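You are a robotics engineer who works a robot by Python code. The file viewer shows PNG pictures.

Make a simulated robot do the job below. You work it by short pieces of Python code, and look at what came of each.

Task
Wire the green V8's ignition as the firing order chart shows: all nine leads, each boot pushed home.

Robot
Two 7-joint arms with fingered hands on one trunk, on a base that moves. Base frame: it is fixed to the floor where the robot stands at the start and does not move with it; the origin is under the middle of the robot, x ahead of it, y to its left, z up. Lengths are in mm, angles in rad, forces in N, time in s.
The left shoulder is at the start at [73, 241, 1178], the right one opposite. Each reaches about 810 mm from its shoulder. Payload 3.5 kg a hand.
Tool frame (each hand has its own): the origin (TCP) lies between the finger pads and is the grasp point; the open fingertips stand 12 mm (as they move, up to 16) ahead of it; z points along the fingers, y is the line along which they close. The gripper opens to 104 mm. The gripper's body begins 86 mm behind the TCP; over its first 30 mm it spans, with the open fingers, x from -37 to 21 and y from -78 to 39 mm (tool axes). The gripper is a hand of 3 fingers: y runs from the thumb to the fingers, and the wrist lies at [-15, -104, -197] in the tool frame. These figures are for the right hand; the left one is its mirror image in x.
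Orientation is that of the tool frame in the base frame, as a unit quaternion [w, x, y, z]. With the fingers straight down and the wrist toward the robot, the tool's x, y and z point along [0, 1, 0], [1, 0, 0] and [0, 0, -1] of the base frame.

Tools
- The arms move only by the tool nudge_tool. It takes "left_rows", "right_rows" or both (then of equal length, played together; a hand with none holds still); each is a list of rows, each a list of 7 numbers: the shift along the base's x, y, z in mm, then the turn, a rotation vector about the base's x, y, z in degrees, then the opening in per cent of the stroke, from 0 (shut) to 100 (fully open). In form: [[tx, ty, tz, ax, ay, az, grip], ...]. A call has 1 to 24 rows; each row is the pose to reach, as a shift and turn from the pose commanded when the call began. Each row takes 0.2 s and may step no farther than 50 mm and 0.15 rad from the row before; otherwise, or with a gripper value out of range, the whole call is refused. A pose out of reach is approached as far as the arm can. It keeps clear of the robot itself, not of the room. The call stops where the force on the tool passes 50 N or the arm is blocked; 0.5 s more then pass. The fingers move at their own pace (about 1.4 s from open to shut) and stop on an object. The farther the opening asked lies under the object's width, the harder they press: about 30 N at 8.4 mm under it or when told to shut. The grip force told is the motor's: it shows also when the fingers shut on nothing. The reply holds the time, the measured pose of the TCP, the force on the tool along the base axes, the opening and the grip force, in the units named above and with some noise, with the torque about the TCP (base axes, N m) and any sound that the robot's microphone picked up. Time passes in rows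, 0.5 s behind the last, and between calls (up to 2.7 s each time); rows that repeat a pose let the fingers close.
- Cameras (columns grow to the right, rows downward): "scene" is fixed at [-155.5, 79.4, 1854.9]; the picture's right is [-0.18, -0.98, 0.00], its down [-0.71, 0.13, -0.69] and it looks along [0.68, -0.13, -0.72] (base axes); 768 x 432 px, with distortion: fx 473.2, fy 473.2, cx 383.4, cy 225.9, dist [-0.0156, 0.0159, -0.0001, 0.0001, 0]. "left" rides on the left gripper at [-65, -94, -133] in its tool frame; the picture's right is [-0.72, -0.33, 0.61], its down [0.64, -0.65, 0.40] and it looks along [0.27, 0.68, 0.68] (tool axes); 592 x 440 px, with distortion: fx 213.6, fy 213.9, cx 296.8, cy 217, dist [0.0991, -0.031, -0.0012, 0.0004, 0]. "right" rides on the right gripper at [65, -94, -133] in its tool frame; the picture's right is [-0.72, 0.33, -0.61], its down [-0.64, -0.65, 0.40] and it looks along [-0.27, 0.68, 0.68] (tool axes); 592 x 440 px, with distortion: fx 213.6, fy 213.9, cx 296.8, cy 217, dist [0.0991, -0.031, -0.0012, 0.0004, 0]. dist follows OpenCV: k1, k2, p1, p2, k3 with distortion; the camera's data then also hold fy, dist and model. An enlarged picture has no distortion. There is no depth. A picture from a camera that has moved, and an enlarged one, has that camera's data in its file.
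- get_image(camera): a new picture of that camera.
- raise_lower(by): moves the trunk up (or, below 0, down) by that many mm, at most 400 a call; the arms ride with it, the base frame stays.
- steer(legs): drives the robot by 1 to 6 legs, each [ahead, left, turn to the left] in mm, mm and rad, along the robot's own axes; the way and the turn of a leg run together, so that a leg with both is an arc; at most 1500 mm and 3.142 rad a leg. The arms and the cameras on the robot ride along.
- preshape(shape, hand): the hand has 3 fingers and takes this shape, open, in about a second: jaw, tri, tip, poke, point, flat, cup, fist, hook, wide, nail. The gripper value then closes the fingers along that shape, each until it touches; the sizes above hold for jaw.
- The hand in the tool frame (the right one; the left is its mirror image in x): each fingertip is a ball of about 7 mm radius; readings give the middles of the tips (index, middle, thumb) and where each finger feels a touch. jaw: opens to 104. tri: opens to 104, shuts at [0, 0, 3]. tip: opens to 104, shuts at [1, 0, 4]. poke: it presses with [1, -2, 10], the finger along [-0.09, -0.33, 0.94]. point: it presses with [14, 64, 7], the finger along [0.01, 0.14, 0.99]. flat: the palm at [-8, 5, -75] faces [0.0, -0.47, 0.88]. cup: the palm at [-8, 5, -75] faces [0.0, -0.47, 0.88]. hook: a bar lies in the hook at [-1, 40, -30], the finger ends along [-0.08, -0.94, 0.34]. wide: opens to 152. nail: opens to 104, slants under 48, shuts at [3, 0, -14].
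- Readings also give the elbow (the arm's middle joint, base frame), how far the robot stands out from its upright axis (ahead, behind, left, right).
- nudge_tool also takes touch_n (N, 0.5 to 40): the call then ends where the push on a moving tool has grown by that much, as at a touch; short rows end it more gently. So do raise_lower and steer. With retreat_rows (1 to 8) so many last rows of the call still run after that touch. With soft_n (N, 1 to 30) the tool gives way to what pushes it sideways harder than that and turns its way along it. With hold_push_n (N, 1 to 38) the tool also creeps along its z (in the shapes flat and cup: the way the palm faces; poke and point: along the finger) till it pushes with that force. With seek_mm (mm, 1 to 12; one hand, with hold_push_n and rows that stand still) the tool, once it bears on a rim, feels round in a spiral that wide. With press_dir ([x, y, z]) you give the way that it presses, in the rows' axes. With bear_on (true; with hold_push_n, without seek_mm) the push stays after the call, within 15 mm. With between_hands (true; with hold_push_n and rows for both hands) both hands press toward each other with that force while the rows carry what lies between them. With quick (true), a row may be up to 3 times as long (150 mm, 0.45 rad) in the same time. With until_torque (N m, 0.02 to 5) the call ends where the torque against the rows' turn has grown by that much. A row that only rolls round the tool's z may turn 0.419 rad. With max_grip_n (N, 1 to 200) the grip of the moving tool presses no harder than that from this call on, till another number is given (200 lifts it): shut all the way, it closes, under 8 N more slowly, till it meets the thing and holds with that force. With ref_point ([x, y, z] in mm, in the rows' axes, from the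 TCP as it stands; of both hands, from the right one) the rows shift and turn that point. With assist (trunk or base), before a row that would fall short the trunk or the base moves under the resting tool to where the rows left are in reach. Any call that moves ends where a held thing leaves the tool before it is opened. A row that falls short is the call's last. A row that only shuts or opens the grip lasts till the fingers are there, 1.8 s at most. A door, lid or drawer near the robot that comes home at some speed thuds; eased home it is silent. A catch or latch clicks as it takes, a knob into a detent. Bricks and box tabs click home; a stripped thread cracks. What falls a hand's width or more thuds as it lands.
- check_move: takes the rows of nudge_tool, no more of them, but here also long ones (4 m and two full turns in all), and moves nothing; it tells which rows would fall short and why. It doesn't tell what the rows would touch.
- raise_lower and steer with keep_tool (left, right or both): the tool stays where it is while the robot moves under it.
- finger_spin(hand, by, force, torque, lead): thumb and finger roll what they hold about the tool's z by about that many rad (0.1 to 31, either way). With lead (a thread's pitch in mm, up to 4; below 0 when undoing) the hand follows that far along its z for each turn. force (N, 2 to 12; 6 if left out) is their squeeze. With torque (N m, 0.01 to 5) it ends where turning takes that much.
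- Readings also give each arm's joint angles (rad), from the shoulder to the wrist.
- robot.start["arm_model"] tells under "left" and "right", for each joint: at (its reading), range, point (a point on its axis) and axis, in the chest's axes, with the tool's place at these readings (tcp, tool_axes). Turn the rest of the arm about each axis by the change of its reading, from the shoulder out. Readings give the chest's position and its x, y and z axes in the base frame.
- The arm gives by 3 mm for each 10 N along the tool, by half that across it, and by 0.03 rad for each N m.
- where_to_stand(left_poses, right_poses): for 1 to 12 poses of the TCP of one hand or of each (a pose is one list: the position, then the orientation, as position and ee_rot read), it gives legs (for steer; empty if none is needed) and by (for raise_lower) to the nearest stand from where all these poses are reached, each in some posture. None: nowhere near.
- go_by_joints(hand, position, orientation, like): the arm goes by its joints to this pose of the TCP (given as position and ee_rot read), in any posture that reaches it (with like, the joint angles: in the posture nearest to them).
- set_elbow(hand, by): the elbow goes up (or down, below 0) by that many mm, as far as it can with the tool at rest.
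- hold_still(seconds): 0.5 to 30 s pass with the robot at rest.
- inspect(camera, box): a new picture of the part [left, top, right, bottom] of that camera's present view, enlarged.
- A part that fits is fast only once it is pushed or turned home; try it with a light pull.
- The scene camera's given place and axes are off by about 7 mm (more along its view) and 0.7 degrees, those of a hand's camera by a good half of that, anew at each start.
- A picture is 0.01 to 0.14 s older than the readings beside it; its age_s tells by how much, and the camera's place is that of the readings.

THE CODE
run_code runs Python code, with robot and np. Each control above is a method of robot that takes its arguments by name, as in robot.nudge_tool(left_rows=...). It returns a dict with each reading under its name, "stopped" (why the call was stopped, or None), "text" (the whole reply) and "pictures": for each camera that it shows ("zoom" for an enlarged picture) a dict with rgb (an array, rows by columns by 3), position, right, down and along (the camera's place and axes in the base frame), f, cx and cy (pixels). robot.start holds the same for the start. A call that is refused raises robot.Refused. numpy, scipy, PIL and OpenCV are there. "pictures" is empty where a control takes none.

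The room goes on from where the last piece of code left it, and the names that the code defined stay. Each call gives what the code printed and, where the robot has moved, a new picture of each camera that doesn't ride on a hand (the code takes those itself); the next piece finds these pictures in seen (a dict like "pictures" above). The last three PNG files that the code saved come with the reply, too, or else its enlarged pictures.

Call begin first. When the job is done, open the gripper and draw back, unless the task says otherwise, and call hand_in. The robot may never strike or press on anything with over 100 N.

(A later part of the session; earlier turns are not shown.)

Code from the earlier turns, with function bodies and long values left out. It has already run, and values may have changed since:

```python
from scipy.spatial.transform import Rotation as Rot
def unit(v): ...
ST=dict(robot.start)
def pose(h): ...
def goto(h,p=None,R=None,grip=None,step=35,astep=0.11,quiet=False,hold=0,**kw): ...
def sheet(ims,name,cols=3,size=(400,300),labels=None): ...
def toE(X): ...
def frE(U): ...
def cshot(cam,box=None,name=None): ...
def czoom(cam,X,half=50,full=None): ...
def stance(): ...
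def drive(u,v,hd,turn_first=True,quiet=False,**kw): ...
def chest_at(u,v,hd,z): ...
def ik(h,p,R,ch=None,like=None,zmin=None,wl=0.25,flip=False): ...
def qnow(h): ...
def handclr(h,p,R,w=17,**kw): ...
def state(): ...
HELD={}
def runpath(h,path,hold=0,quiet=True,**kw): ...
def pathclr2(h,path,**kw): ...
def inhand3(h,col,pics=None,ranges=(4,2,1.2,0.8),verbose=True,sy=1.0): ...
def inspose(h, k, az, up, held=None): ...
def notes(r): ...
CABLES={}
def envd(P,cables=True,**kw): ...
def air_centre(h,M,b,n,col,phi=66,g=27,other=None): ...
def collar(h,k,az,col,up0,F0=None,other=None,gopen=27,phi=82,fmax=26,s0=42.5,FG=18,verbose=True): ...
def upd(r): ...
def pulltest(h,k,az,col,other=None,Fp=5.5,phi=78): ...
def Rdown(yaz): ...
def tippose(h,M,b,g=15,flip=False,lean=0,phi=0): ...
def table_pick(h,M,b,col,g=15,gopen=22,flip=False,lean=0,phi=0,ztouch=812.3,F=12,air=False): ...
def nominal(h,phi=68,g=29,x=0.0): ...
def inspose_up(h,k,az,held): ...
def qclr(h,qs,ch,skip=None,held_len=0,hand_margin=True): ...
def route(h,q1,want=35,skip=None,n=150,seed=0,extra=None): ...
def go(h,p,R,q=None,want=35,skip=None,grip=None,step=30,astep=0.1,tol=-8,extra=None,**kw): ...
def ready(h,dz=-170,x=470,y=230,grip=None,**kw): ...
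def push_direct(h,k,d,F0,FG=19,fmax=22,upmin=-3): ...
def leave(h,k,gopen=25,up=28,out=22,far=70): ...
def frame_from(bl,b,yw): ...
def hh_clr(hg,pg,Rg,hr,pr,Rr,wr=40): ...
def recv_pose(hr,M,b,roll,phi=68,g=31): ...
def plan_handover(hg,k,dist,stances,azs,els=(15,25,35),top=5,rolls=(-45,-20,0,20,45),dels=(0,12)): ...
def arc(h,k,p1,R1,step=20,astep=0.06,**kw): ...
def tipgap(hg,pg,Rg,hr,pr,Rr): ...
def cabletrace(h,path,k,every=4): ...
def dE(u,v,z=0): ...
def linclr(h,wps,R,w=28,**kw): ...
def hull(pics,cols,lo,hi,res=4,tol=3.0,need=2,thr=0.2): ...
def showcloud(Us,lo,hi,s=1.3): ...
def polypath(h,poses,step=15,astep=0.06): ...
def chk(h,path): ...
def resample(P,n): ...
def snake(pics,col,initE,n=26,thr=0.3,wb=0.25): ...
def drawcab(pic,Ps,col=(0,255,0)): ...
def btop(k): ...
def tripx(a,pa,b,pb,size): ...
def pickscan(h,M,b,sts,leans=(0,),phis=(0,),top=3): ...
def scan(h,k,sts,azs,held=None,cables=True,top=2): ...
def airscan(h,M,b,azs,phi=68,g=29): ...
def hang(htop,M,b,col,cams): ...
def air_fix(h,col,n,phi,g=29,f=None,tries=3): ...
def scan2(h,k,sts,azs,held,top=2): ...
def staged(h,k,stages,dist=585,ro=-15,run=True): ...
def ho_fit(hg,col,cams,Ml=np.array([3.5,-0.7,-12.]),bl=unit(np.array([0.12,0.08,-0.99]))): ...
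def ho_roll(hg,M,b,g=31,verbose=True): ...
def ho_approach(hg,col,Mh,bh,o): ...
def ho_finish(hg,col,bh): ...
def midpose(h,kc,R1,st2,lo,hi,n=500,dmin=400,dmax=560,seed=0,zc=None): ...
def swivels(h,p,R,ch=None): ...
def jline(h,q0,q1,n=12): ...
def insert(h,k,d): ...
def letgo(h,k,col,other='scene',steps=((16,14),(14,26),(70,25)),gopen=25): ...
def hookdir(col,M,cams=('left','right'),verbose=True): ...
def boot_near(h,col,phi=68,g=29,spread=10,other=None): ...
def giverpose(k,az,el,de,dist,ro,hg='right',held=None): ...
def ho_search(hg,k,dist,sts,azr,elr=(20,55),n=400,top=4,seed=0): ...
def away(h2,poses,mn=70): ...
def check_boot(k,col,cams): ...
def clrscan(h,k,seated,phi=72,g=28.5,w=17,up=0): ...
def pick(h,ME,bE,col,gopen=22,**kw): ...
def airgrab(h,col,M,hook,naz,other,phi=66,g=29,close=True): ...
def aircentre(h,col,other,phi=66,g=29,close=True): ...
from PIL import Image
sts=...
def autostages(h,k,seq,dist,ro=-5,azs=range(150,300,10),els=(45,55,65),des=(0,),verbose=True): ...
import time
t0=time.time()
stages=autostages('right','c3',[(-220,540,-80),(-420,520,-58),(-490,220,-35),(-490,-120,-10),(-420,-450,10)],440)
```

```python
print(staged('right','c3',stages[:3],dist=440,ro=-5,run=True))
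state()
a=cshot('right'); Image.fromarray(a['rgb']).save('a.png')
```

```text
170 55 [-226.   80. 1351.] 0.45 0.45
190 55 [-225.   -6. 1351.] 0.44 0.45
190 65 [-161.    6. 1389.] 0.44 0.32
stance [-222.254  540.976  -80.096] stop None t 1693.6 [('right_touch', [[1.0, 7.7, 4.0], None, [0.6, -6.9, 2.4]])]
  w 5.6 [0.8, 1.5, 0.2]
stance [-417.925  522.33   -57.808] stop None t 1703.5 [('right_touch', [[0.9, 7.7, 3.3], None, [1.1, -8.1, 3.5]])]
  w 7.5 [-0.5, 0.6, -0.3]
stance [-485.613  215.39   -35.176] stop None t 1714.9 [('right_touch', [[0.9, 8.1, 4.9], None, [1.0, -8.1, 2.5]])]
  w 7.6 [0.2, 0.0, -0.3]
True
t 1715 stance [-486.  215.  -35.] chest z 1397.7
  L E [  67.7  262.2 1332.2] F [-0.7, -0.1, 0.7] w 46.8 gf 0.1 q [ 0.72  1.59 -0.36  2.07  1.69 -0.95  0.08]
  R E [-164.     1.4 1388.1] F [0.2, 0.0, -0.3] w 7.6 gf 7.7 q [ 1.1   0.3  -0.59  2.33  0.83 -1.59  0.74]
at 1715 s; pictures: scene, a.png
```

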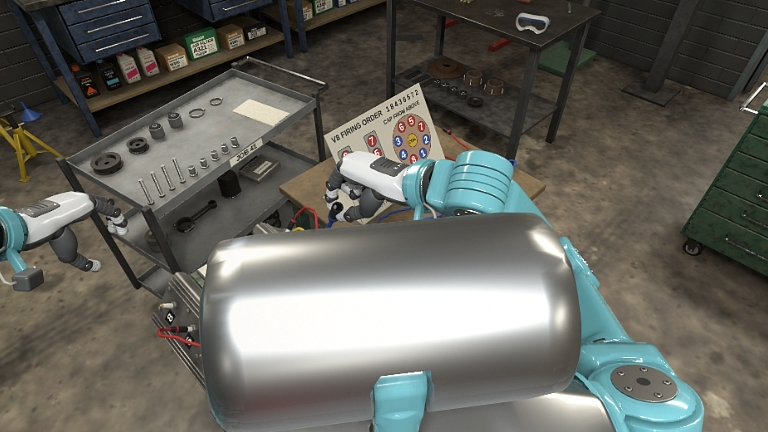

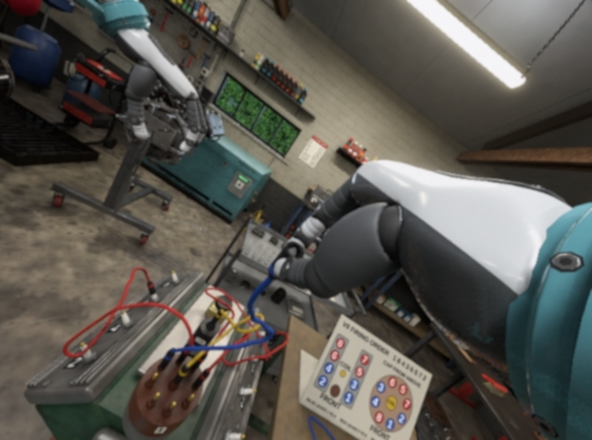

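```python
print(staged('right','c3',[stages[3],(257,48,-2,(-420,-450,10))],dist=440,ro=5,run=True))
state()
a=cshot('right'); b=cshot('left'); Image.fromarray(np.hstack([b['rgb'],a['rgb']])).save('a.png')
```

```text
230 65 [ -98. -100. 1389.] 0.44 0.44
257 48 [ -46. -240. 1319.] 0.44 0.44
stance [-494.019 -115.909   -9.279] stop None t 1729.3 [('right_touch', [[1.3, 7.8, 3.6], None, [1.7, -8.8, 3.2]])]
  w 7.6 [-1.2, -0.3, -0.5]
stance [-416.885 -454.865    9.629] stop None t 1742.0 [('right_touch', [[1.3, 7.9, 4.3], None, [1.7, -7.9, 3.2]])]
  w 7.6 [0.1, -0.1, -0.4]
True
t 1742 stance [-417. -455.   10.] chest z 1396.5
  L E [ -55.9  -31.1 1332.7] F [0.1, 0.0, -0.7] w 46.8 gf 0.1 q [ 0.72  1.59 -0.36  2.07  1.69 -0.95  0.08]
  R E [ -46.7 -239.4 1318.4] F [0.1, -0.1, -0.4] w 7.6 gf 7.5 q [ 0.74  0.04 -0.66  1.9   1.08 -0.92 -0.26]
at 1742 s; pictures: scene, a.png
```

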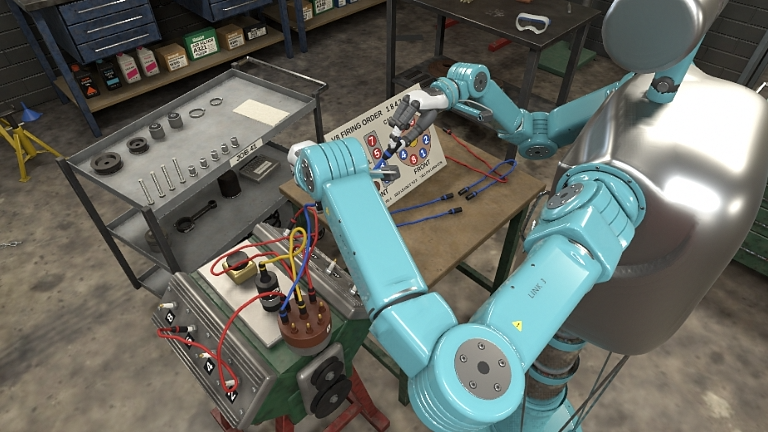

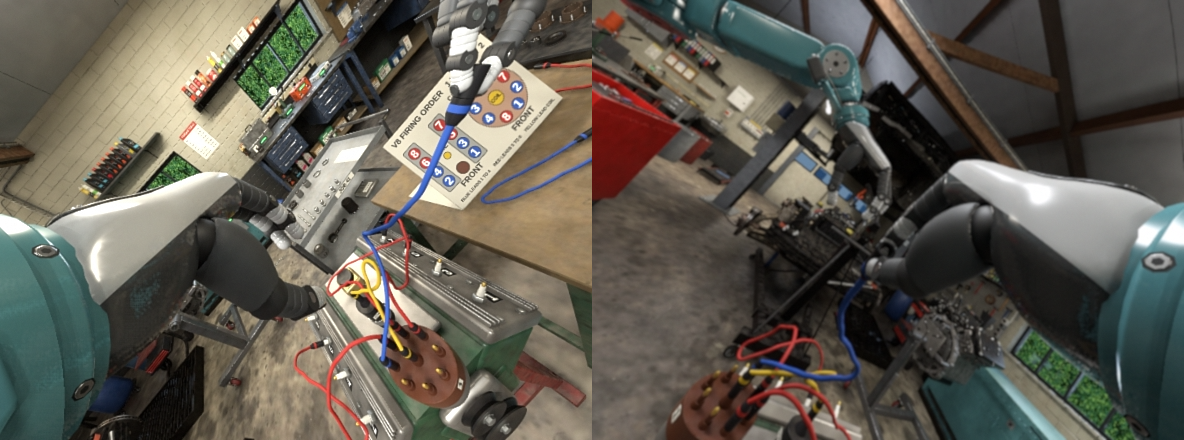

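```python
f=ho_fit('right','blue',('right','left'),*HELD['right'])
Mh,bh=f['M'],f['b']
o=ho_roll('right',Mh,bh)
pics=[cshot(c) for c in ('left','right','scene')]
A=btop('c3'); B=toE(Mh-45*bh); bE_=toE(Mh+bh*100)-toE(Mh); bE_/=100
init=np.array([A,A+[0,0,70],(A+B)/2+[20,0,30],B-bE_*70,B])
S=snake(pics,'blue',init)
print(np.round([toE(x) for x in S[::3]]))
ims=[drawcab(p,[S]) for p in pics]
print(type(ims[0]))
sheet(ims,'a.png',cols=3,size=(592,440))
```

```text
held [ 4.   0.8 -8.8] [ 0.24  0.07 -0.97] E [ -50.8 -245.3 1324.1] [-0.26 -0.67  0.7 ] edges 77 81
  roll -10 clr 7.6 score 0.41 [ 0.4  0.6 -0.2  1.5  2.4 -1.3  0.6]
  roll -20 clr 6.8 score 0.41 [ 0.5  0.6 -0.3  1.5  2.4 -1.4  0.7]
  roll 0 clr 5.4 score 0.41 [ 0.3  0.5 -0.1  1.6  2.4 -1.2  0.4]
  cable length 527 [[17, 40, 997], [25, -19, 1046], [50, -73, 1091], [81, -101, 1126], [95, -108, 1143], [88, -109, 1158], [30, -96, 1204], [-38, -209, 1287], [-37, -222, 1289]]
[[  17.   40.  997.]
 [  25.  -19. 1046.]
 [  50.  -73. 1091.]
 [  81. -101. 1126.]
 [  95. -108. 1143.]
 [  88. -109. 1158.]
 [  30.  -96. 1204.]
 [ -38. -209. 1287.]
 [ -37. -222. 1289.]]
<class 'PIL.Image.Image'>
at 1742 s; pictures: a.png
```

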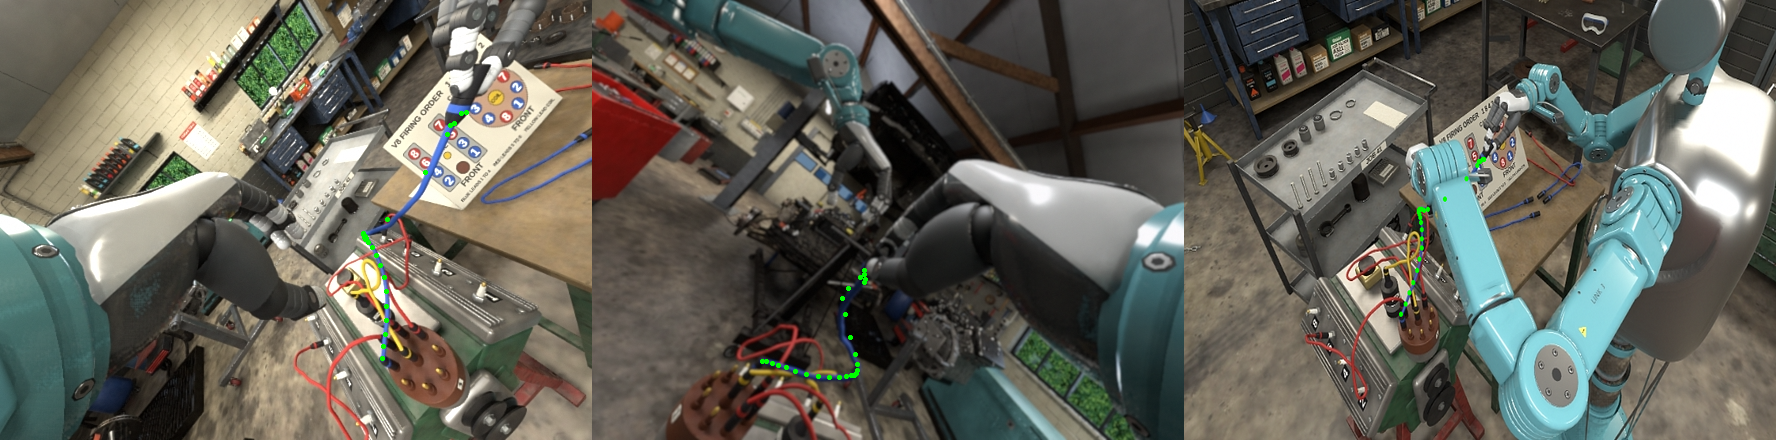

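```python
CABLES['up']=resample(np.vstack([S[:16],frE(B-bE_*80),frE(B)]),26)
f=ho_approach('right','blue',Mh,bh,o)
print(type(f), f if not isinstance(f,dict) else {kk:f[kk] for kk in ('M','b','n')})
state()
```

```text
[]
boot at E [ -51.2 -246.2 1323.8] axis E [-0.28  -0.649  0.707] edges 63 68
  centring error [-1.4 -0.2 -2.1] axis [-0.341  0.027  0.94 ] edges 71 77
  centring error [-0.3  0.3  0.3] axis [-0.343  0.032  0.939] edges 70 75
<class 'dict'> {'M': array([ 581.354,  -96.552, 1323.734]), 'b': array([ 0.161, -0.715,  0.681]), 'n': 70}
t 1750 stance [-417. -455.   10.] chest z 1396.3
  L E [ -41.  -220.4 1300.7] F [-0.2, -0.3, 0.5] w 46.8 gf 0.0 q [ 0.46  0.63 -0.29  1.52  2.48 -1.3   0.49]
  R E [ -46.6 -239.3 1318.4] F [-0.3, 0.5, -0.5] w 7.6 gf 7.3 q [ 0.74  0.04 -0.66  1.9   1.08 -0.92 -0.26]
at 1750 s; pictures: scene, 2794_zoom.png, 2797_zoom.png, 2799_zoom.png
```

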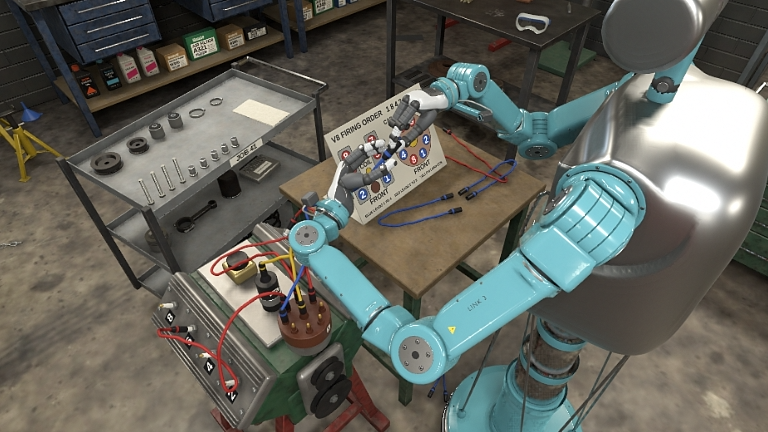

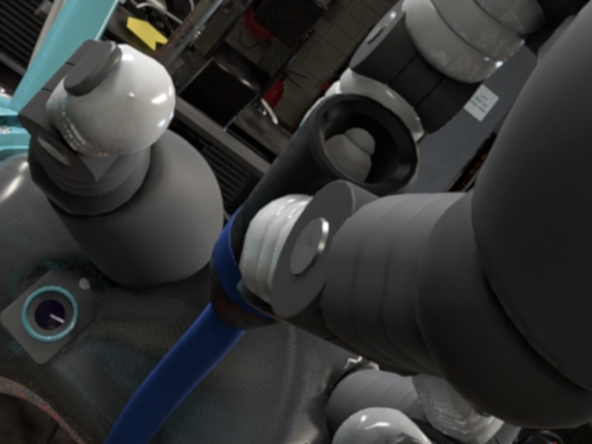

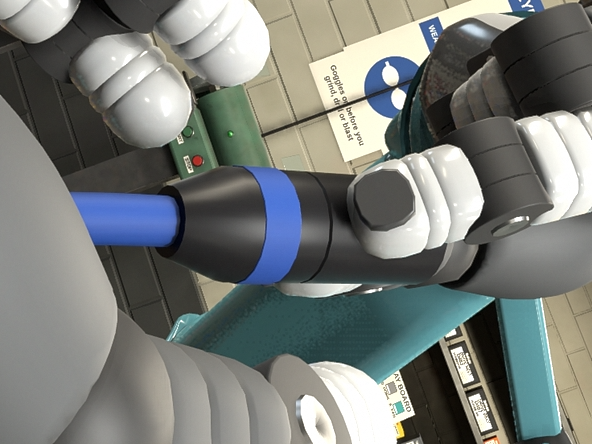

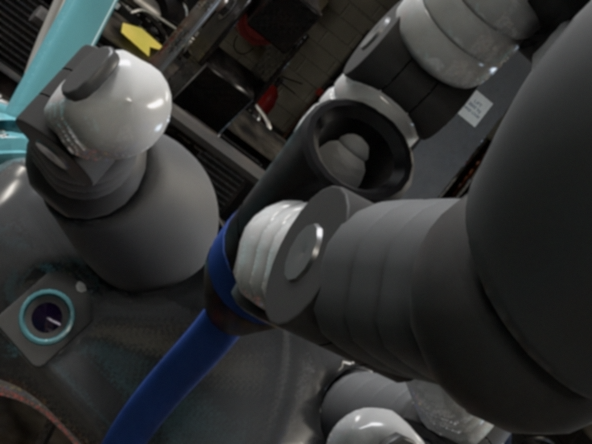

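```python
f=air_centre('left',f['M'],f['b'],o[4],'blue',68,28.5,other='right')
r=ho_finish('right','blue',bh)
print(type(r)); state(); print(HELD, ST.get('left_touch'))
```

```text
centring error [-1.2  0.4  2.7] axis [-0.344  0.031  0.939] edges 70 75
  centring error [ 0.2 -0.2  0.7] axis [-0.352  0.022  0.936] edges 71 77
  5N 9.4 [[-5.4, 5.9, 5.4], [5.7, 6.6, 2.9], [1.3, -7.8, 3.3]] []
  12N 9.4 8.1 [[-5.1, 6.4, 5.4], [5.3, 7.6, 3.1], [0.9, -8.3, 3.6]] []
  left mouth [-10.6   0.3  30.3] axis [-0.381  0.034  0.924] held at s=28.6 c [ 0.3 -0.6  3.9] edges 32 36 moved 0.8 mm 1.9 deg
[]
  left mouth [-7.6  0.1 31.5] axis [-0.315  0.011  0.949] held at s=29.1 c [ 1.6 -0.3  3.9] edges 55 64 moved 3.2 mm 4.2 deg
<class 'tuple'>
t 1758 stance [-417. -455.   10.] chest z 1396.3
  L E [ -41.  -221.1 1303.8] F [0.0, 0.5, 0.0] w 8.7 gf 10.5 q [ 0.46  0.63 -0.29  1.52  2.48 -1.29  0.5 ]
  R E [ -60.8 -275.2 1354.8] F [0.5, 0.6, 1.0] w 28.3 gf 0.0 q [ 0.88  0.22 -0.72  2.05  1.12 -0.87 -0.02]
{'right': (array([ 4.022,  0.834, -8.81 ]), array([ 0.243,  0.075, -0.967])), 'left': (array([-7.629,  0.064, 31.515]), array([-0.315,  0.011,  0.949]))} [[-4.9, 6.1, 5.6], [6.2, 7.7, 3.6], [1.5, -8.4, 2.8]]
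at 1758 s; pictures: scene, 2814_zoom.png, 2818_zoom.png, 2820_zoom.png
```

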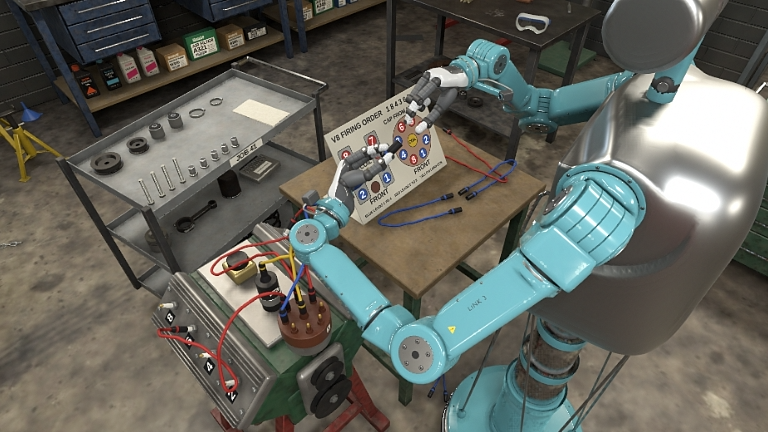

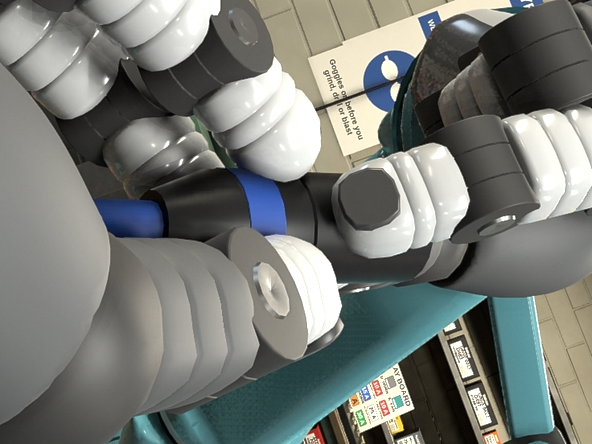

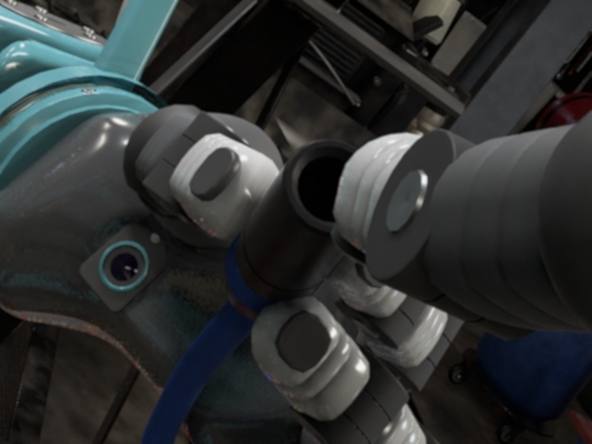

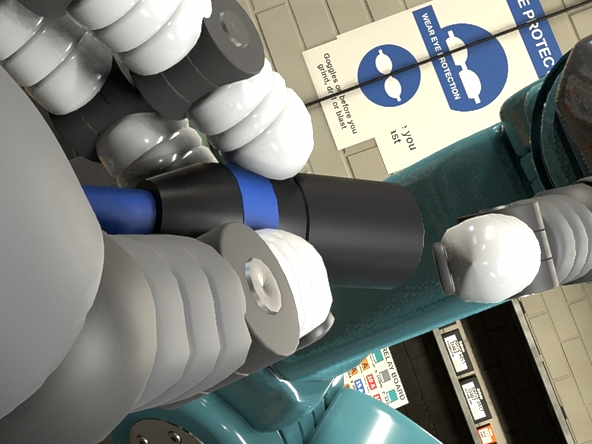

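```python
p,R=pose('right')
r=goto('right',p+dE(-10,-110,30),R,quiet=True)
ready('right',dz=-60,x=380,y=400,grip=40)
state()
sts=[(-420,-450,-10,1275),(-420,-455,10,1275),(-420,-455,0,1275),(-420,-455,10,1230),(-400,-550,0,1275),(-400,-550,-20,1275),(-420,-450,-20,1275)]
scan2('left','p3',sts,range(255,331,15),HELD['left'])
p,R=pose('left'); print(np.round(np.array([toE(p+100*R[:,i])-toE(p) for i in range(3)])/100,2))
for a_ in (270,300,330):
    p1,R1=inspose('left','p3',a_,45); print(a_,toE(p1),np.round(np.array([toE(p1+100*R1[:,i])-toE(p1) for i in range(3)])/100,2).tolist(), np.degrees(np.linalg.norm(Rot.from_matrix(R1@R.T).as_rotvec())))
```

```text
t 1763 stance [-417. -455.   10.] chest z 1396.3
  L E [ -40.7 -221.4 1303.7] F [0.5, -0.8, -0.5] w 7.9 gf 12.2 q [ 0.46  0.63 -0.29  1.52  2.48 -1.29  0.5 ]
  R E [  24.7 -785.5 1335.4] F [0.1, 0.2, 0.1] w 39.8 gf 0.1 q [ 0.04  1.21  0.66  2.09  1.59 -1.43 -0.04]
255 x [ 0.9 -0.4  0. ] [41. 88.] [(0.43, (-420, -450, -10, 1275), [1.0, 0.6, -1.2, 1.3, 1.0, -1.4, -1.2]), (0.43, (-420, -450, -20, 1275), [0.7, 0.8, -0.7, 1.5, 0.8, -1.5, -1.2])]
270 x [ 0.9 -0.2  0.2] [41. 81.] [(0.44, (-420, -450, -10, 1275), [1.0, 0.7, -1.2, 1.4, 0.8, -1.4, -0.9]), (0.44, (-400, -550, 0, 1275), [1.0, 0.7, -1.2, 1.3, 0.8, -1.3, -1.1])]
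285 x [ 0.9 -0.1  0.4] [41. 75.] [(0.44, (-420, -450, -10, 1275), [0.9, 0.7, -1.2, 1.5, 0.6, -1.3, -0.5]), (0.44, (-400, -550, 0, 1275), [0.9, 0.7, -1.2, 1.5, 0.6, -1.2, -0.8])]
300 x [0.8 0.1 0.6] [41. 70.] [(0.44, (-400, -550, 0, 1275), [0.9, 0.7, -1.2, 1.5, 0.4, -1.2, -0.4]), (0.43, (-420, -450, -10, 1275), [0.8, 0.6, -1.1, 1.6, 0.3, -1.4, -0.3])]
315 x [0.7 0.2 0.7] [41. 68.] [(0.43, (-400, -550, 0, 1275), [0.8, 0.6, -1.1, 1.5, 0.1, -1.3, -0.2]), (0.43, (-400, -550, -20, 1275), [0.0, 0.7, -0.2, 1.8, -0.1, -1.3, -0.4])]
330 x [0.5 0.4 0.8] [41. 67.] [(0.43, (-400, -550, 0, 1275), [0.8, 0.6, -1.2, 1.5, -0.1, -1.4, 0.1]), (0.43, (-400, -550, -20, 1275), [0.1, 0.7, -0.4, 1.8, -0.3, -1.4, -0.0])]
[[-0.28 -0.3  -0.91]
 [ 0.86 -0.49 -0.11]
 [-0.42 -0.82  0.4 ]]
270 [ 141.994 -251.143  888.333] [[0.95, -0.23, 0.22], [-0.0, -0.7, -0.71], [0.32, 0.68, -0.66]] 164.9950366366788
300 [ 142.504 -252.068  887.409] [[0.82, 0.11, 0.56], [0.5, -0.6, -0.62], [0.27, 0.79, -0.55]] 167.6740907269839
330 [ 143.599 -252.688  886.788] [[0.48, 0.36, 0.8], [0.87, -0.35, -0.36], [0.15, 0.87, -0.47]] 171.18749920772723
at 1763 s; pictures: scene
```

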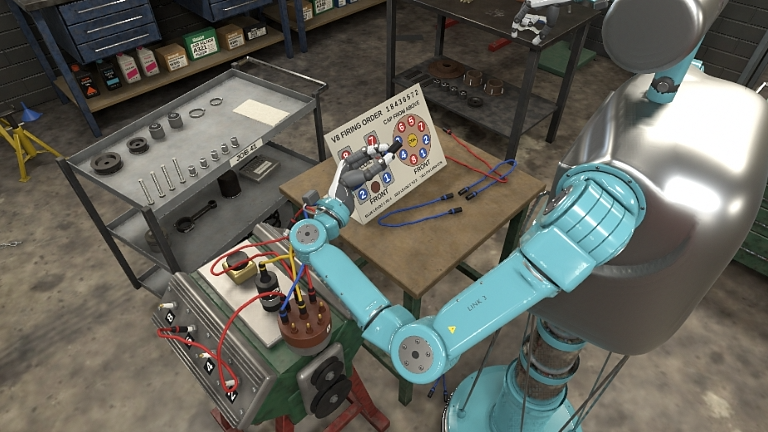

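```python
k='p3'; az=300
p1,R1=inspose('left',k,az,34)
st2=(-405,-540,0)
out=midpose('left','c3',R1,st2,(-20,-340,1100),(140,-180,1260),n=600,dmin=300,dmax=390,zc=1330)
print(len(out), [type(x) for x in out[0]])
```

```text
0.4 [ 136. -249. 1165.] [-0.31 -0.43 -0.85] [ 1.3  0.4 -1.1  0.9  1.7 -1.2  0. ] [ 1.2  0.8 -0.7  1.2  1.6 -1.5  0.1]
Traceback (most recent call last):
  File "code297", line 5, in <module>
    print(len(out), [type(x) for x in out[0]])
                                      ~~~^^^
TypeError: 'numpy.float64' object is not iterable
at 1763 s; pictures: none, as the robot has not moved
```

```python
def interp(pa,Ra,pb,Rb,n):
    w=Rot.from_matrix(Rb@Ra.T).as_rotvec()
    return [(pa+(pb-pa)*t, Rot.from_rotvec(w*t).as_matrix()@Ra) for t in np.linspace(0,1,n+1)[1:]]
def track(h,items,q,zmin=930):
    # items: list of (p,R,ch)
    mn=9; js=0; q2=-9; qs=[]
    for p,R,ch in items:
        s=ik(h,p,R,ch,like=q,wl=0.6,zmin=zmin)
        if s is None: return None
        js=max(js,np.abs(s['q']-q).max()); q=s['q']; q2=max(q2,q[1]); qs.append(q)
        s0=ik(h,p,R,ch,like=q,wl=3.0,zmin=zmin)
        mn=min(mn,s0['score'] if s0 else 0)
    return mn,js,q2,qs
def turnplan(h,kc,p1,R1,sts,lo,hi,n=300,dmax=390,dmin=250,seed=0,top=4,thr=(60,130)):
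    rng=np.random.default_rng(seed); p0,R0=pose(h); q0=qnow(h); st0=np.r_[stance(),ST['chest position'][2]]
    ch0=chest_at(*st0); b=R0@HELD[h][1]; sg=1 if h=='left' else -1
    ax=unit(np.cross(b,sg*R0[:,0])); c0=frE(btop(kc)); out=[]
    for i in range(n):
        pm=frE(rng.uniform(lo,hi))
        if not dmin<np.linalg.norm(pm-c0)<dmax: continue
        Rm=Rot.from_rotvec(ax*np.radians(rng.uniform(*thr))).as_matrix()@R0
        Rm=Rot.from_rotvec(Rot.from_matrix(R1@Rm.T).as_rotvec()*rng.uniform(0,0.3)).as_matrix()@Rm
        Rm=Rot.from_rotvec(Rm@HELD[h][1]*rng.uniform(-0.6,0.6)).as_matrix()@Rm
        st2=np.array(sts[rng.integers(len(sts))],float)
        if ik(h,pm,Rm,ch0,zmin=1000) is None or ik(h,pm,Rm,chest_at(*st2),zmin=1000) is None: continue
        it=[(p,R,ch0) for p,R in interp(p0,R0,pm,Rm,8)]+[(pm,Rm,chest_at(*(st0+(st2-st0)*t))) for t in (0.25,0.5,0.75,1)]+[(p,R,chest_at(*st2)) for p,R in interp(pm,Rm,p1,R1,10)]
        t=track(h,it,q0)
        if t is None: continue
        out.append((t[0]-max(0,t[1]-0.35)-max(0,t[2]-1.35),t[0],t[1],t[2],pm,Rm,st2,t[3]))
    out.sort(key=lambda x:-x[0])
    for o in out[:top]:
        print(np.round(o[:4],2),np.round(toE(o[4])),'z',np.round((toE(o[4]+100*o[5][:,2])-toE(o[4]))/100,2),'x',np.round((toE(o[4]+100*o[5][:,0])-toE(o[4]))/100,2),o[6],np.round(o[7][7],1),np.round(o[7][-1],1))
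    return out
t0=time.time()
sts=[(-420,-450,-10,1275),(-405,-540,0,1275),(-417,-455,10,1275),(-400,-550,-20,1275),(-417,-455,0,1240),(-400,-520,-10,1275)]
out=turnplan('left','c3',p1,R1,sts,(-20,-340,1080),(180,-160,1280),n=2500)
print(len(out),time.time()-t0)
```

```text
[0.44 0.44 0.2  0.99] [ 124. -290. 1126.] z [-0.06 -0.07 -1.  ] x [ 0.76  0.65 -0.09] [-420. -450.  -10. 1275.] [ 1.2  0.4 -1.2  1.2  1.5 -1.1 -0.4] [ 0.8  0.6 -1.1  1.6  0.3 -1.5 -0.3]
[0.44 0.44 0.2  0.88] [ 133. -260. 1211.] z [-0.12  0.09 -0.99] x [ 0.59  0.81 -0.  ] [-405. -540.    0. 1275.] [ 1.4  0.4 -1.2  1.2  1.3 -1.3 -0.1] [ 1.   0.6 -1.3  1.5  0.4 -1.3 -0.4]
[0.43 0.43 0.25 1.04] [ 118. -251. 1108.] z [-0.27 -0.18 -0.95] x [ 0.56  0.77 -0.31] [-420. -450.  -10. 1275.] [ 1.2  0.4 -1.2  0.9  1.6 -1.2 -0.3] [ 0.8  0.6 -1.1  1.6  0.3 -1.5 -0.3]
[0.43 0.43 0.21 0.97] [ 129. -299. 1122.] z [-0.09 -0.03 -1.  ] x [ 0.7   0.71 -0.08] [-420. -450.  -10. 1275.] [ 1.3  0.3 -1.2  1.1  1.4 -1.1 -0.3] [ 0.9  0.6 -1.2  1.6  0.3 -1.5 -0.3]
1528 26.744484901428223
at 1763 s; pictures: none, as the robot has not moved
```

```python
o=out[0]; pm,Rm,st2=o[4],o[5],o[6]
pm=pm+dE(-10,25,10)
CABLES.pop('up',None)
p0,R0=pose('left')
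path=polypath('left',[(pm,Rm)],step=12,astep=0.05)
print(len(path),chk('left',path),pathclr2('left',path))
cabletrace('left',path,'c3',every=6)
```

```text
39 every row is in reach
left fingertips at the last pose, as now bent (base frame): [[734.0, -33.0, 1132.0], [742.0, -17.0, 1131.0], [717.0, -18.0, 1132.0]] (np.float64(126.16330734131967), np.float64(475.7619688424782))
   0 [ -37. -222. 1299.] d 403 dir [ 0.49 -0.13 -0.86] clr [187. 126.]
   6 [ -13. -229. 1274.] d 386 dir [ 0.67 -0.27 -0.69] clr [180. 129.]
   12 [  11. -236. 1248.] d 372 dir [ 0.78 -0.41 -0.47] clr [181. 137.]
   18 [  35. -243. 1222.] d 360 dir [ 0.81 -0.54 -0.23] clr [182. 149.]
   24 [  58. -249. 1196.] d 353 dir [ 0.75 -0.66 -0.  ] clr [168. 161.]
   30 [  82. -256. 1171.] d 348 dir [ 0.63 -0.76  0.19] clr [153. 168.]
   36 [ 106. -263. 1145.] d 347 dir [ 0.46 -0.83  0.32] clr [144. 170.]
   38 [ 114. -265. 1136.] d 348 dir [ 0.39 -0.85  0.35] clr [143. 170.]
at 1763 s; pictures: scene
```

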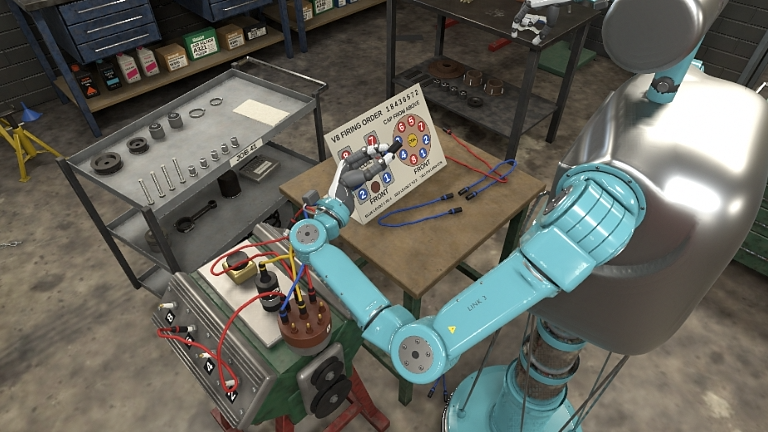

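```python
sts=[(-420,-450,-10,1275),(-405,-540,0,1275),(-417,-455,10,1275),(-400,-550,-20,1275),(-400,-600,0,1275),(-400,-620,-10,1250),(-400,-620,15,1250),(-400,-680,0,1250),(-400,-680,15,1280)]
scan2('left','p3',sts,range(330,361,10),HELD['left'],top=3)
az=340
p1,R1=inspose('left',k,az,34)
out=turnplan('left','c3',p1,R1,sts,(20,-300,1080),(160,-160,1260),n=900,dmax=365)
```

```text
330 x [0.5 0.4 0.8] [41. 67.] [(0.44, (-400, -600, 0, 1275), [0.8, 0.7, -1.2, 1.5, -0.0, -1.3, 0.1]), (0.44, (-400, -620, -10, 1250), [0.2, 0.7, -0.3, 1.7, -0.2, -1.3, -0.3]), (0.44, (-400, -680, 0, 1250), [0.5, 0.7, -0.6, 1.5, -0.1, -1.1, -0.3])]
340 x [0.3 0.4 0.9] [41. 61.] [(0.44, (-400, -680, 0, 1250), [0.5, 0.7, -0.7, 1.5, -0.2, -1.2, -0.0]), (0.43, (-400, -600, 0, 1275), [0.7, 0.6, -1.1, 1.4, -0.2, -1.3, 0.2]), (0.43, (-400, -620, -10, 1250), [0.3, 0.7, -0.5, 1.7, -0.3, -1.3, 0.0])]
350 x [0.2 0.4 0.9] [41. 47.] [(0.44, (-400, -680, 0, 1250), [0.6, 0.7, -0.9, 1.5, -0.3, -1.3, 0.3]), (0.43, (-400, -600, 0, 1275), [0.7, 0.6, -1.2, 1.4, -0.3, -1.4, 0.4]), (0.42, (-400, -620, -10, 1250), [0.3, 0.7, -0.5, 1.6, -0.4, -1.4, 0.2])]
360 x [0.  0.4 0.9] [41. 34.] [(0.43, (-400, -680, 0, 1250), [0.8, 0.7, -1.1, 1.4, -0.3, -1.4, 0.6]), (0.41, (-400, -600, 0, 1275), [0.8, 0.5, -1.2, 1.3, -0.3, -1.5, 0.6]), (0.4, (-400, -620, -10, 1250), [0.4, 0.7, -0.7, 1.6, -0.5, -1.5, 0.4])]
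[0.43 0.43 0.21 1.16] [ 122. -214. 1085.] z [-0.05 -0.04 -1.  ] x [ 0.71  0.7  -0.07] [-400. -680.    0. 1250.] [ 1.2  0.5 -1.1  1.1  1.5 -1.  -0.5] [ 0.9  0.9 -1.3  1.6  0.  -1.3  0.3]
[0.42 0.42 0.26 1.29] [  21. -249. 1094.] z [-0.08 -0.01 -1.  ] x [ 0.66  0.75 -0.06] [-405. -540.    0. 1275.] [ 1.1  0.7 -1.2  1.7  1.2 -1.1  0. ] [ 0.9  0.5 -1.3  1.4 -0.1 -1.5  0.3]
[0.42 0.42 0.25 1.28] [  92. -187. 1145.] z [-0.15  0.2  -0.97] x [0.29 0.94 0.15] [-400. -680.    0. 1250.] [ 1.4  0.6 -1.3  1.5  1.1 -1.3  0.4] [ 0.8  0.8 -1.2  1.6 -0.  -1.3  0.2]
[0.42 0.42 0.28 1.11] [  29. -216. 1082.] z [-0.27 -0.64 -0.72] x [ 0.71  0.37 -0.6 ] [-405. -540.    0. 1275.] [ 0.8  0.5 -0.5  0.9  1.9 -1.5 -0.9] [ 0.9  0.5 -1.4  1.4 -0.1 -1.5  0.3]
at 1763 s; pictures: none, as the robot has not moved
```

```python
o=out[2]; pm,Rm,st2=o[4],o[5],o[6]
path=polypath('left',[(pm,Rm)],step=12,astep=0.05)
print(len(path),chk('left',path),pathclr2('left',path))
cabletrace('left',path,'c3',every=10)
r=runpath('left',path,hold=1)
print(notes(r)); state()
f=inhand3('left','blue')
a=cshot('left'); Image.fromarray(a['rgb']).save('a.png')
```

```text
43 every row is in reach
left fingertips at the last pose, as now bent (base frame): [[677.0, 25.0, 1138.0], [675.0, 43.0, 1140.0], [655.0, 28.0, 1144.0]] (np.float64(91.00712433616873), np.float64(484.91970825126236))
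   0 [ -38. -221. 1300.] d 402 dir [ 0.5  -0.11 -0.86] clr [187. 130.]
   10 [  -7. -213. 1263.] d 366 dir [ 0.83 -0.13 -0.54] clr [175. 160.]
   20 [  24. -204. 1226.] d 334 dir [ 0.98 -0.16 -0.1 ] clr [164. 167.]
   30 [  55. -196. 1189.] d 306 dir [ 0.91 -0.23  0.33] clr [126. 169.]
   40 [  86. -188. 1152.] d 284 dir [ 0.67 -0.34  0.66] clr [ 95. 164.]
   42 [  92. -187. 1145.] d 280 dir [ 0.61 -0.36  0.71] clr [ 91. 162.]
[]
t 1772 stance [-417. -455.   10.] chest z 1396.8
  L E [  93.3 -188.6 1146.8] F [0.6, -1.1, 0.1] w 9.5 gf 11.6 q [ 1.2   0.55 -1.09  1.51  0.92 -1.44  0.32]
  R E [  24.8 -785.7 1335.2] F [-0.6, 0.4, 0.2] w 39.8 gf 0.2 q [ 0.04  1.21  0.66  2.09  1.59 -1.43 -0.04]
  left mouth [-12.4  -0.3  29.8] axis [-0.465  0.004  0.885] held at s=29.7 c [ 1.4 -0.4  3.5] edges 40 42 moved 5.1 mm 9.3 deg
at 1773 s; pictures: scene, a.png
```

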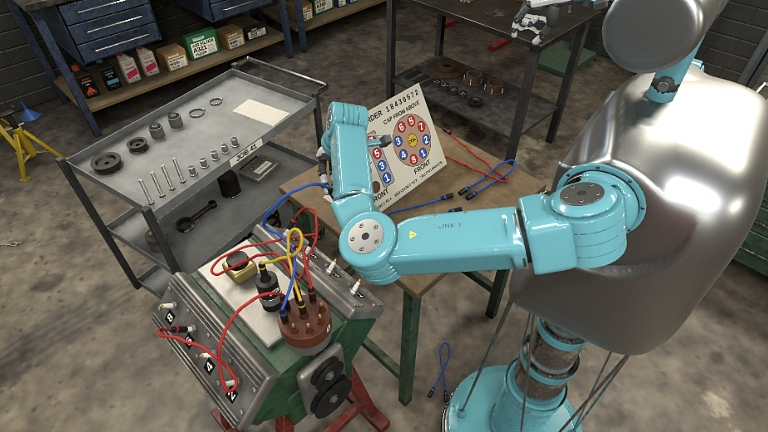

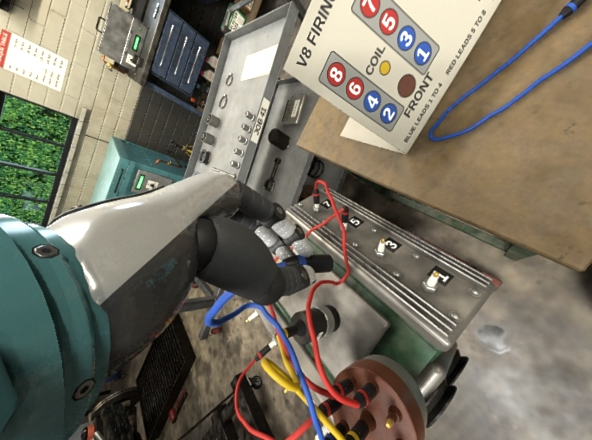

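```python
r=drive(-400,-680,0,turn_first=False,keep_tool='left')
r=upd(robot.raise_lower(by=1255-ST['chest position'][2],keep_tool='left'))
state()
f=inhand3('left','blue')
az=340
p1,R1=inspose('left',k,az,36)
p2,R2=inspose('left',k,az,50)
p2=p2+dE(0,10,45)
path=polypath('left',[(p2,R2)],step=10,astep=0.05)
print(len(path),chk('left',path),pathclr2('left',path))
cabletrace('left',path,'c3',every=6)
print(handclr('left',p1,R1))
```

```text
stance [-405.336 -677.445   -0.34 ] stop None t 1779.4 [('left_touch', [[-5.5, 6.1, 6.4], [8.3, 6.4, 4.0], [1.1, -7.9, 2.9]])]
t 1782 stance [-405. -677.   -0.] chest z 1255.1
  L E [  93.9 -189.8 1146.6] F [-0.7, 0.1, 0.5] w 8.6 gf 8.1 q [ 1.37  1.2  -0.8   1.49  1.32 -1.59 -0.15]
  R E [  -20.1 -1078.6  1192.3] F [-0.4, -0.1, -0.4] w 39.8 gf 0.0 q [ 0.18  1.09  0.73  2.15  1.57 -1.59 -0.03]
  left mouth [-18.6   1.9  28.5] axis [-0.688  0.078  0.721] held at s=31.6 c [ 3.1 -0.6  5.7] edges 41 43 moved 6.7 mm 16.5 deg
28 every row is in reach
left fingertips at the last pose, as now bent (base frame): [[749.0, 14.0, 921.0], [755.0, 19.0, 938.0], [732.0, 6.0, 937.0]] (np.float64(60.67813991853318), np.float64(602.4330880240262))
   0 [  96. -192. 1139.] d 282 dir [ 0.58 -0.38  0.72] clr [ 92. 163.]
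   6 [ 106. -205. 1093.] d 277 dir [ 0.45 -0.45  0.77] clr [ 81. 152.]
   12 [ 117. -218. 1048.] d 280 dir [ 0.34 -0.52  0.79] clr [ 93. 157.]
   18 [ 127. -230. 1002.] d 292 dir [ 0.23 -0.56  0.8 ] clr [100. 155.]
   24 [ 138. -243.  956.] d 311 dir [ 0.12 -0.59  0.8 ] clr [ 70. 123.]
   27 [ 143. -250.  934.] d 322 dir [ 0.06 -0.59  0.8 ] clr [61. 81.]
(np.float64(36.183394108735236), np.float64(25.96632023797713))
at 1783 s; pictures: scene, 2837_zoom.png
```

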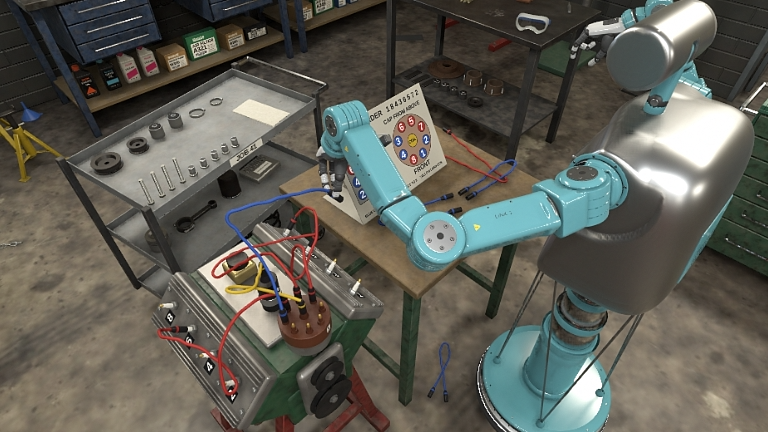

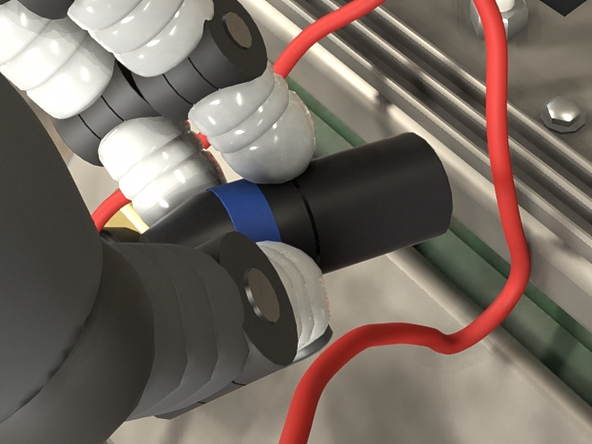

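```python
for held in (HELD['left'],nominal('left',phi=30,g=31),nominal('left',phi=60,g=31)):
    print(np.round(held[1],2))
    for a_ in (280,295,310,325,340):
        p0_,R0_=inspose('left',k,a_,0,held); p1_,R1_=inspose('left',k,a_,40,held)
        s=ik('left',p0_,R0_,zmin=900); s1=ik('left',p1_,R1_,zmin=900)
        print('  ',a_,np.round(handclr('left',p0_,R0_,21),0) if False else np.round(envd(p0_[None,:])),np.round(handclr('left',p1_,R1_)),None if s is None else (round(float(s['score']),2),np.round(s['q'],1)), None if s1 is None else round(float(s1['score']),2), 'cap dir',np.round(R1_.T@unit(frE(btop('c3'))-p1_),2))
```

```text
[-0.69  0.08  0.72]
   280 [14.] [40. 82.] (0.45, array([ 0.3,  0.7, -0.3,  1.6,  0.4, -1. , -1.7])) 0.45 cap dir [-0.46 -0.87  0.17]
   295 [14.] [40. 71.] (0.45, array([ 0.3,  0.7, -0.4,  1.6,  0.1, -0.9, -1.2])) 0.45 cap dir [-0.29 -0.9   0.34]
   310 [14.] [40. 63.] (0.45, array([ 0.3,  0.7, -0.6,  1.6, -0.3, -0.9, -0.6])) 0.45 cap dir [-0.11 -0.86  0.5 ]
   325 [14.] [40. 56.] (0.45, array([ 0.5,  0.7, -0.8,  1.4, -0.6, -1.1, -0.2])) 0.45 cap dir [ 0.05 -0.76  0.65]
   340 [14.] [40. 29.] (0.45, array([ 0.7,  0.6, -1.1,  1.3, -0.6, -1.3,  0.2])) 0.45 cap dir [ 0.2  -0.61  0.77]
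[-0.87  0.    0.5 ]
   280 [12.] [40. 71.] (0.45, array([ 0.1,  0.7, -0.1,  1.6,  0.7, -0.6, -2.1])) 0.45 cap dir [-0.43 -0.9  -0.01]
   295 [12.] [40. 57.] (0.45, array([ 0.1,  0.7, -0.3,  1.6, -0. , -0.4, -1.3])) 0.45 cap dir [-0.31 -0.93  0.2 ]
   310 [12.] [40. 47.] (0.45, array([ 0.2,  0.7, -0.5,  1.5, -0.8, -0.6, -0.4])) 0.45 cap dir [-0.19 -0.89  0.41]
   325 [12.] [36. 20.] (0.45, array([ 0.4,  0.7, -0.9,  1.3, -1. , -0.9,  0. ])) 0.45 cap dir [-0.08 -0.8   0.6 ]
   340 [12.] [34. -9.] (0.44, array([ 0.6,  0.6, -1.1,  1.1, -1. , -1.2,  0.3])) 0.45 cap dir [ 0.01 -0.65  0.76]
[-0.5   0.    0.87]
   280 [13.] [41. 99.] (0.45, array([ 0.5,  0.7, -0.4,  1.5,  0.5, -1.2, -1.5])) 0.45 cap dir [-0.38 -0.9   0.21]
   295 [13.] [41. 91.] (0.45, array([ 0.4,  0.7, -0.4,  1.6,  0.3, -1. , -1.2])) 0.45 cap dir [-0.17 -0.93  0.33]
   310 [13.] [41. 86.] (0.45, array([ 0.4,  0.7, -0.5,  1.6,  0. , -1. , -0.8])) 0.45 cap dir [ 0.03 -0.89  0.45]
   325 [13.] [41. 83.] (0.45, array([ 0.4,  0.7, -0.7,  1.5, -0.3, -1. , -0.3])) 0.45 cap dir [ 0.23 -0.8   0.56]
   340 [13.] [41. 61.] (0.45, array([ 0.6,  0.7, -1. ,  1.4, -0.4, -1.2,  0.2])) 0.45 cap dir [ 0.39 -0.65  0.66]
at 1783 s; pictures: none, as the robot has not moved
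```

```python
az=325
p2,R2=inspose('left',k,az,48)
p2=p2+dE(0,10,30)
path=polypath('left',[(p2,R2)],step=16,astep=0.07)
print(len(path),chk('left',path),pathclr2('left',path))
r=runpath('left',path,hold=0)
print(notes(r)); state()
f=inhand3('left','blue',ranges=(7,4,2,1.2,0.8))
a=cshot('left'); Image.fromarray(a['rgb']).save('a.png')
```

```text
20 every row is in reach
left fingertips at the last pose, as now bent (base frame): [[746.0, 13.0, 905.0], [755.0, 16.0, 919.0], [730.0, 10.0, 924.0]] (np.float64(59.0489791027088), np.float64(625.3497132684278))
!! stopped stopped in row 18 (left hand): the held thing left the tool; the commanded pose is now the measured one
['stopped in row 18 (left hand): the held thing left the tool; the commanded pose is now the measured one']
t 1788 stance [-405. -677.   -0.] chest z 1255.1
  L E [ 135.3 -233.2  962.3] F [-0.2, -0.2, -0.7] w 0.0 gf 3.9 q [ 0.97  1.   -1.25  1.83  0.1  -1.37 -0.06]
  R E [  -20.1 -1078.6  1191.9] F [-0.2, 0.3, 0.1] w 39.8 gf 0.0 q [ 0.18  1.09  0.73  2.15  1.56 -1.59 -0.03]
  left mouth [-14.6   2.4  31. ] axis [-0.438  0.076  0.896] held at s=31.6 c [-0.7  0.   2.6] edges 8 13 moved 4.8 mm 17.6 deg
  POOR FIT
at 1789 s; pictures: scene, a.png
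```

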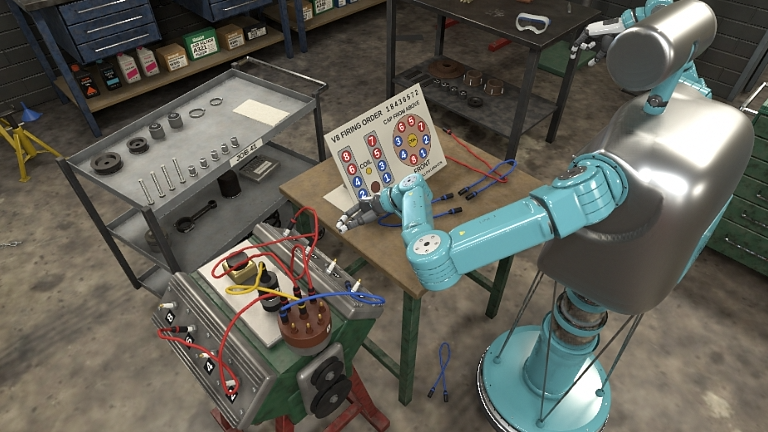

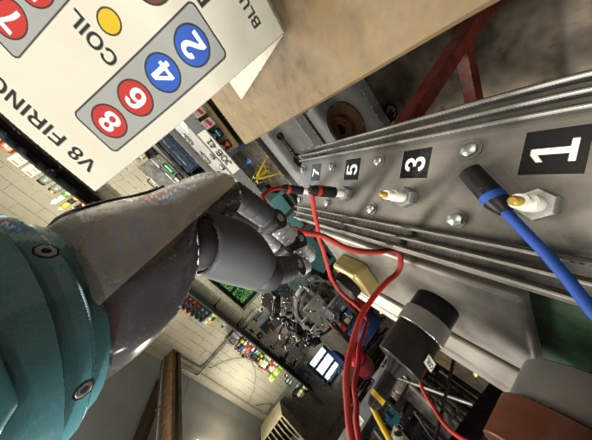

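```python
HELD.pop('left',None)
a=cshot('left'); s=cshot('scene')
X=tripx(a,(484,189),s,(355,290),None) if False else None
z1=czoom('scene',frE([20,-170,900]),half=75)
z2=czoom('left',frE([70,-230,860]),half=90)
sheet([Image.fromarray(z1['rgb']),Image.fromarray(z2['rgb'])],'a.png',cols=2,size=(800,600))
print(z1['rgb'].shape,z2['rgb'].shape)
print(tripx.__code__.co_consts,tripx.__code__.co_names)
```

```text
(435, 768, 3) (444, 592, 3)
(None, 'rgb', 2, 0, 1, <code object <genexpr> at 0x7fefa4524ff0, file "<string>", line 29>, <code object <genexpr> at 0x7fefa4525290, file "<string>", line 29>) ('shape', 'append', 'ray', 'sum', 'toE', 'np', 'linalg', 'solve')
at 1789 s; pictures: a.png
```

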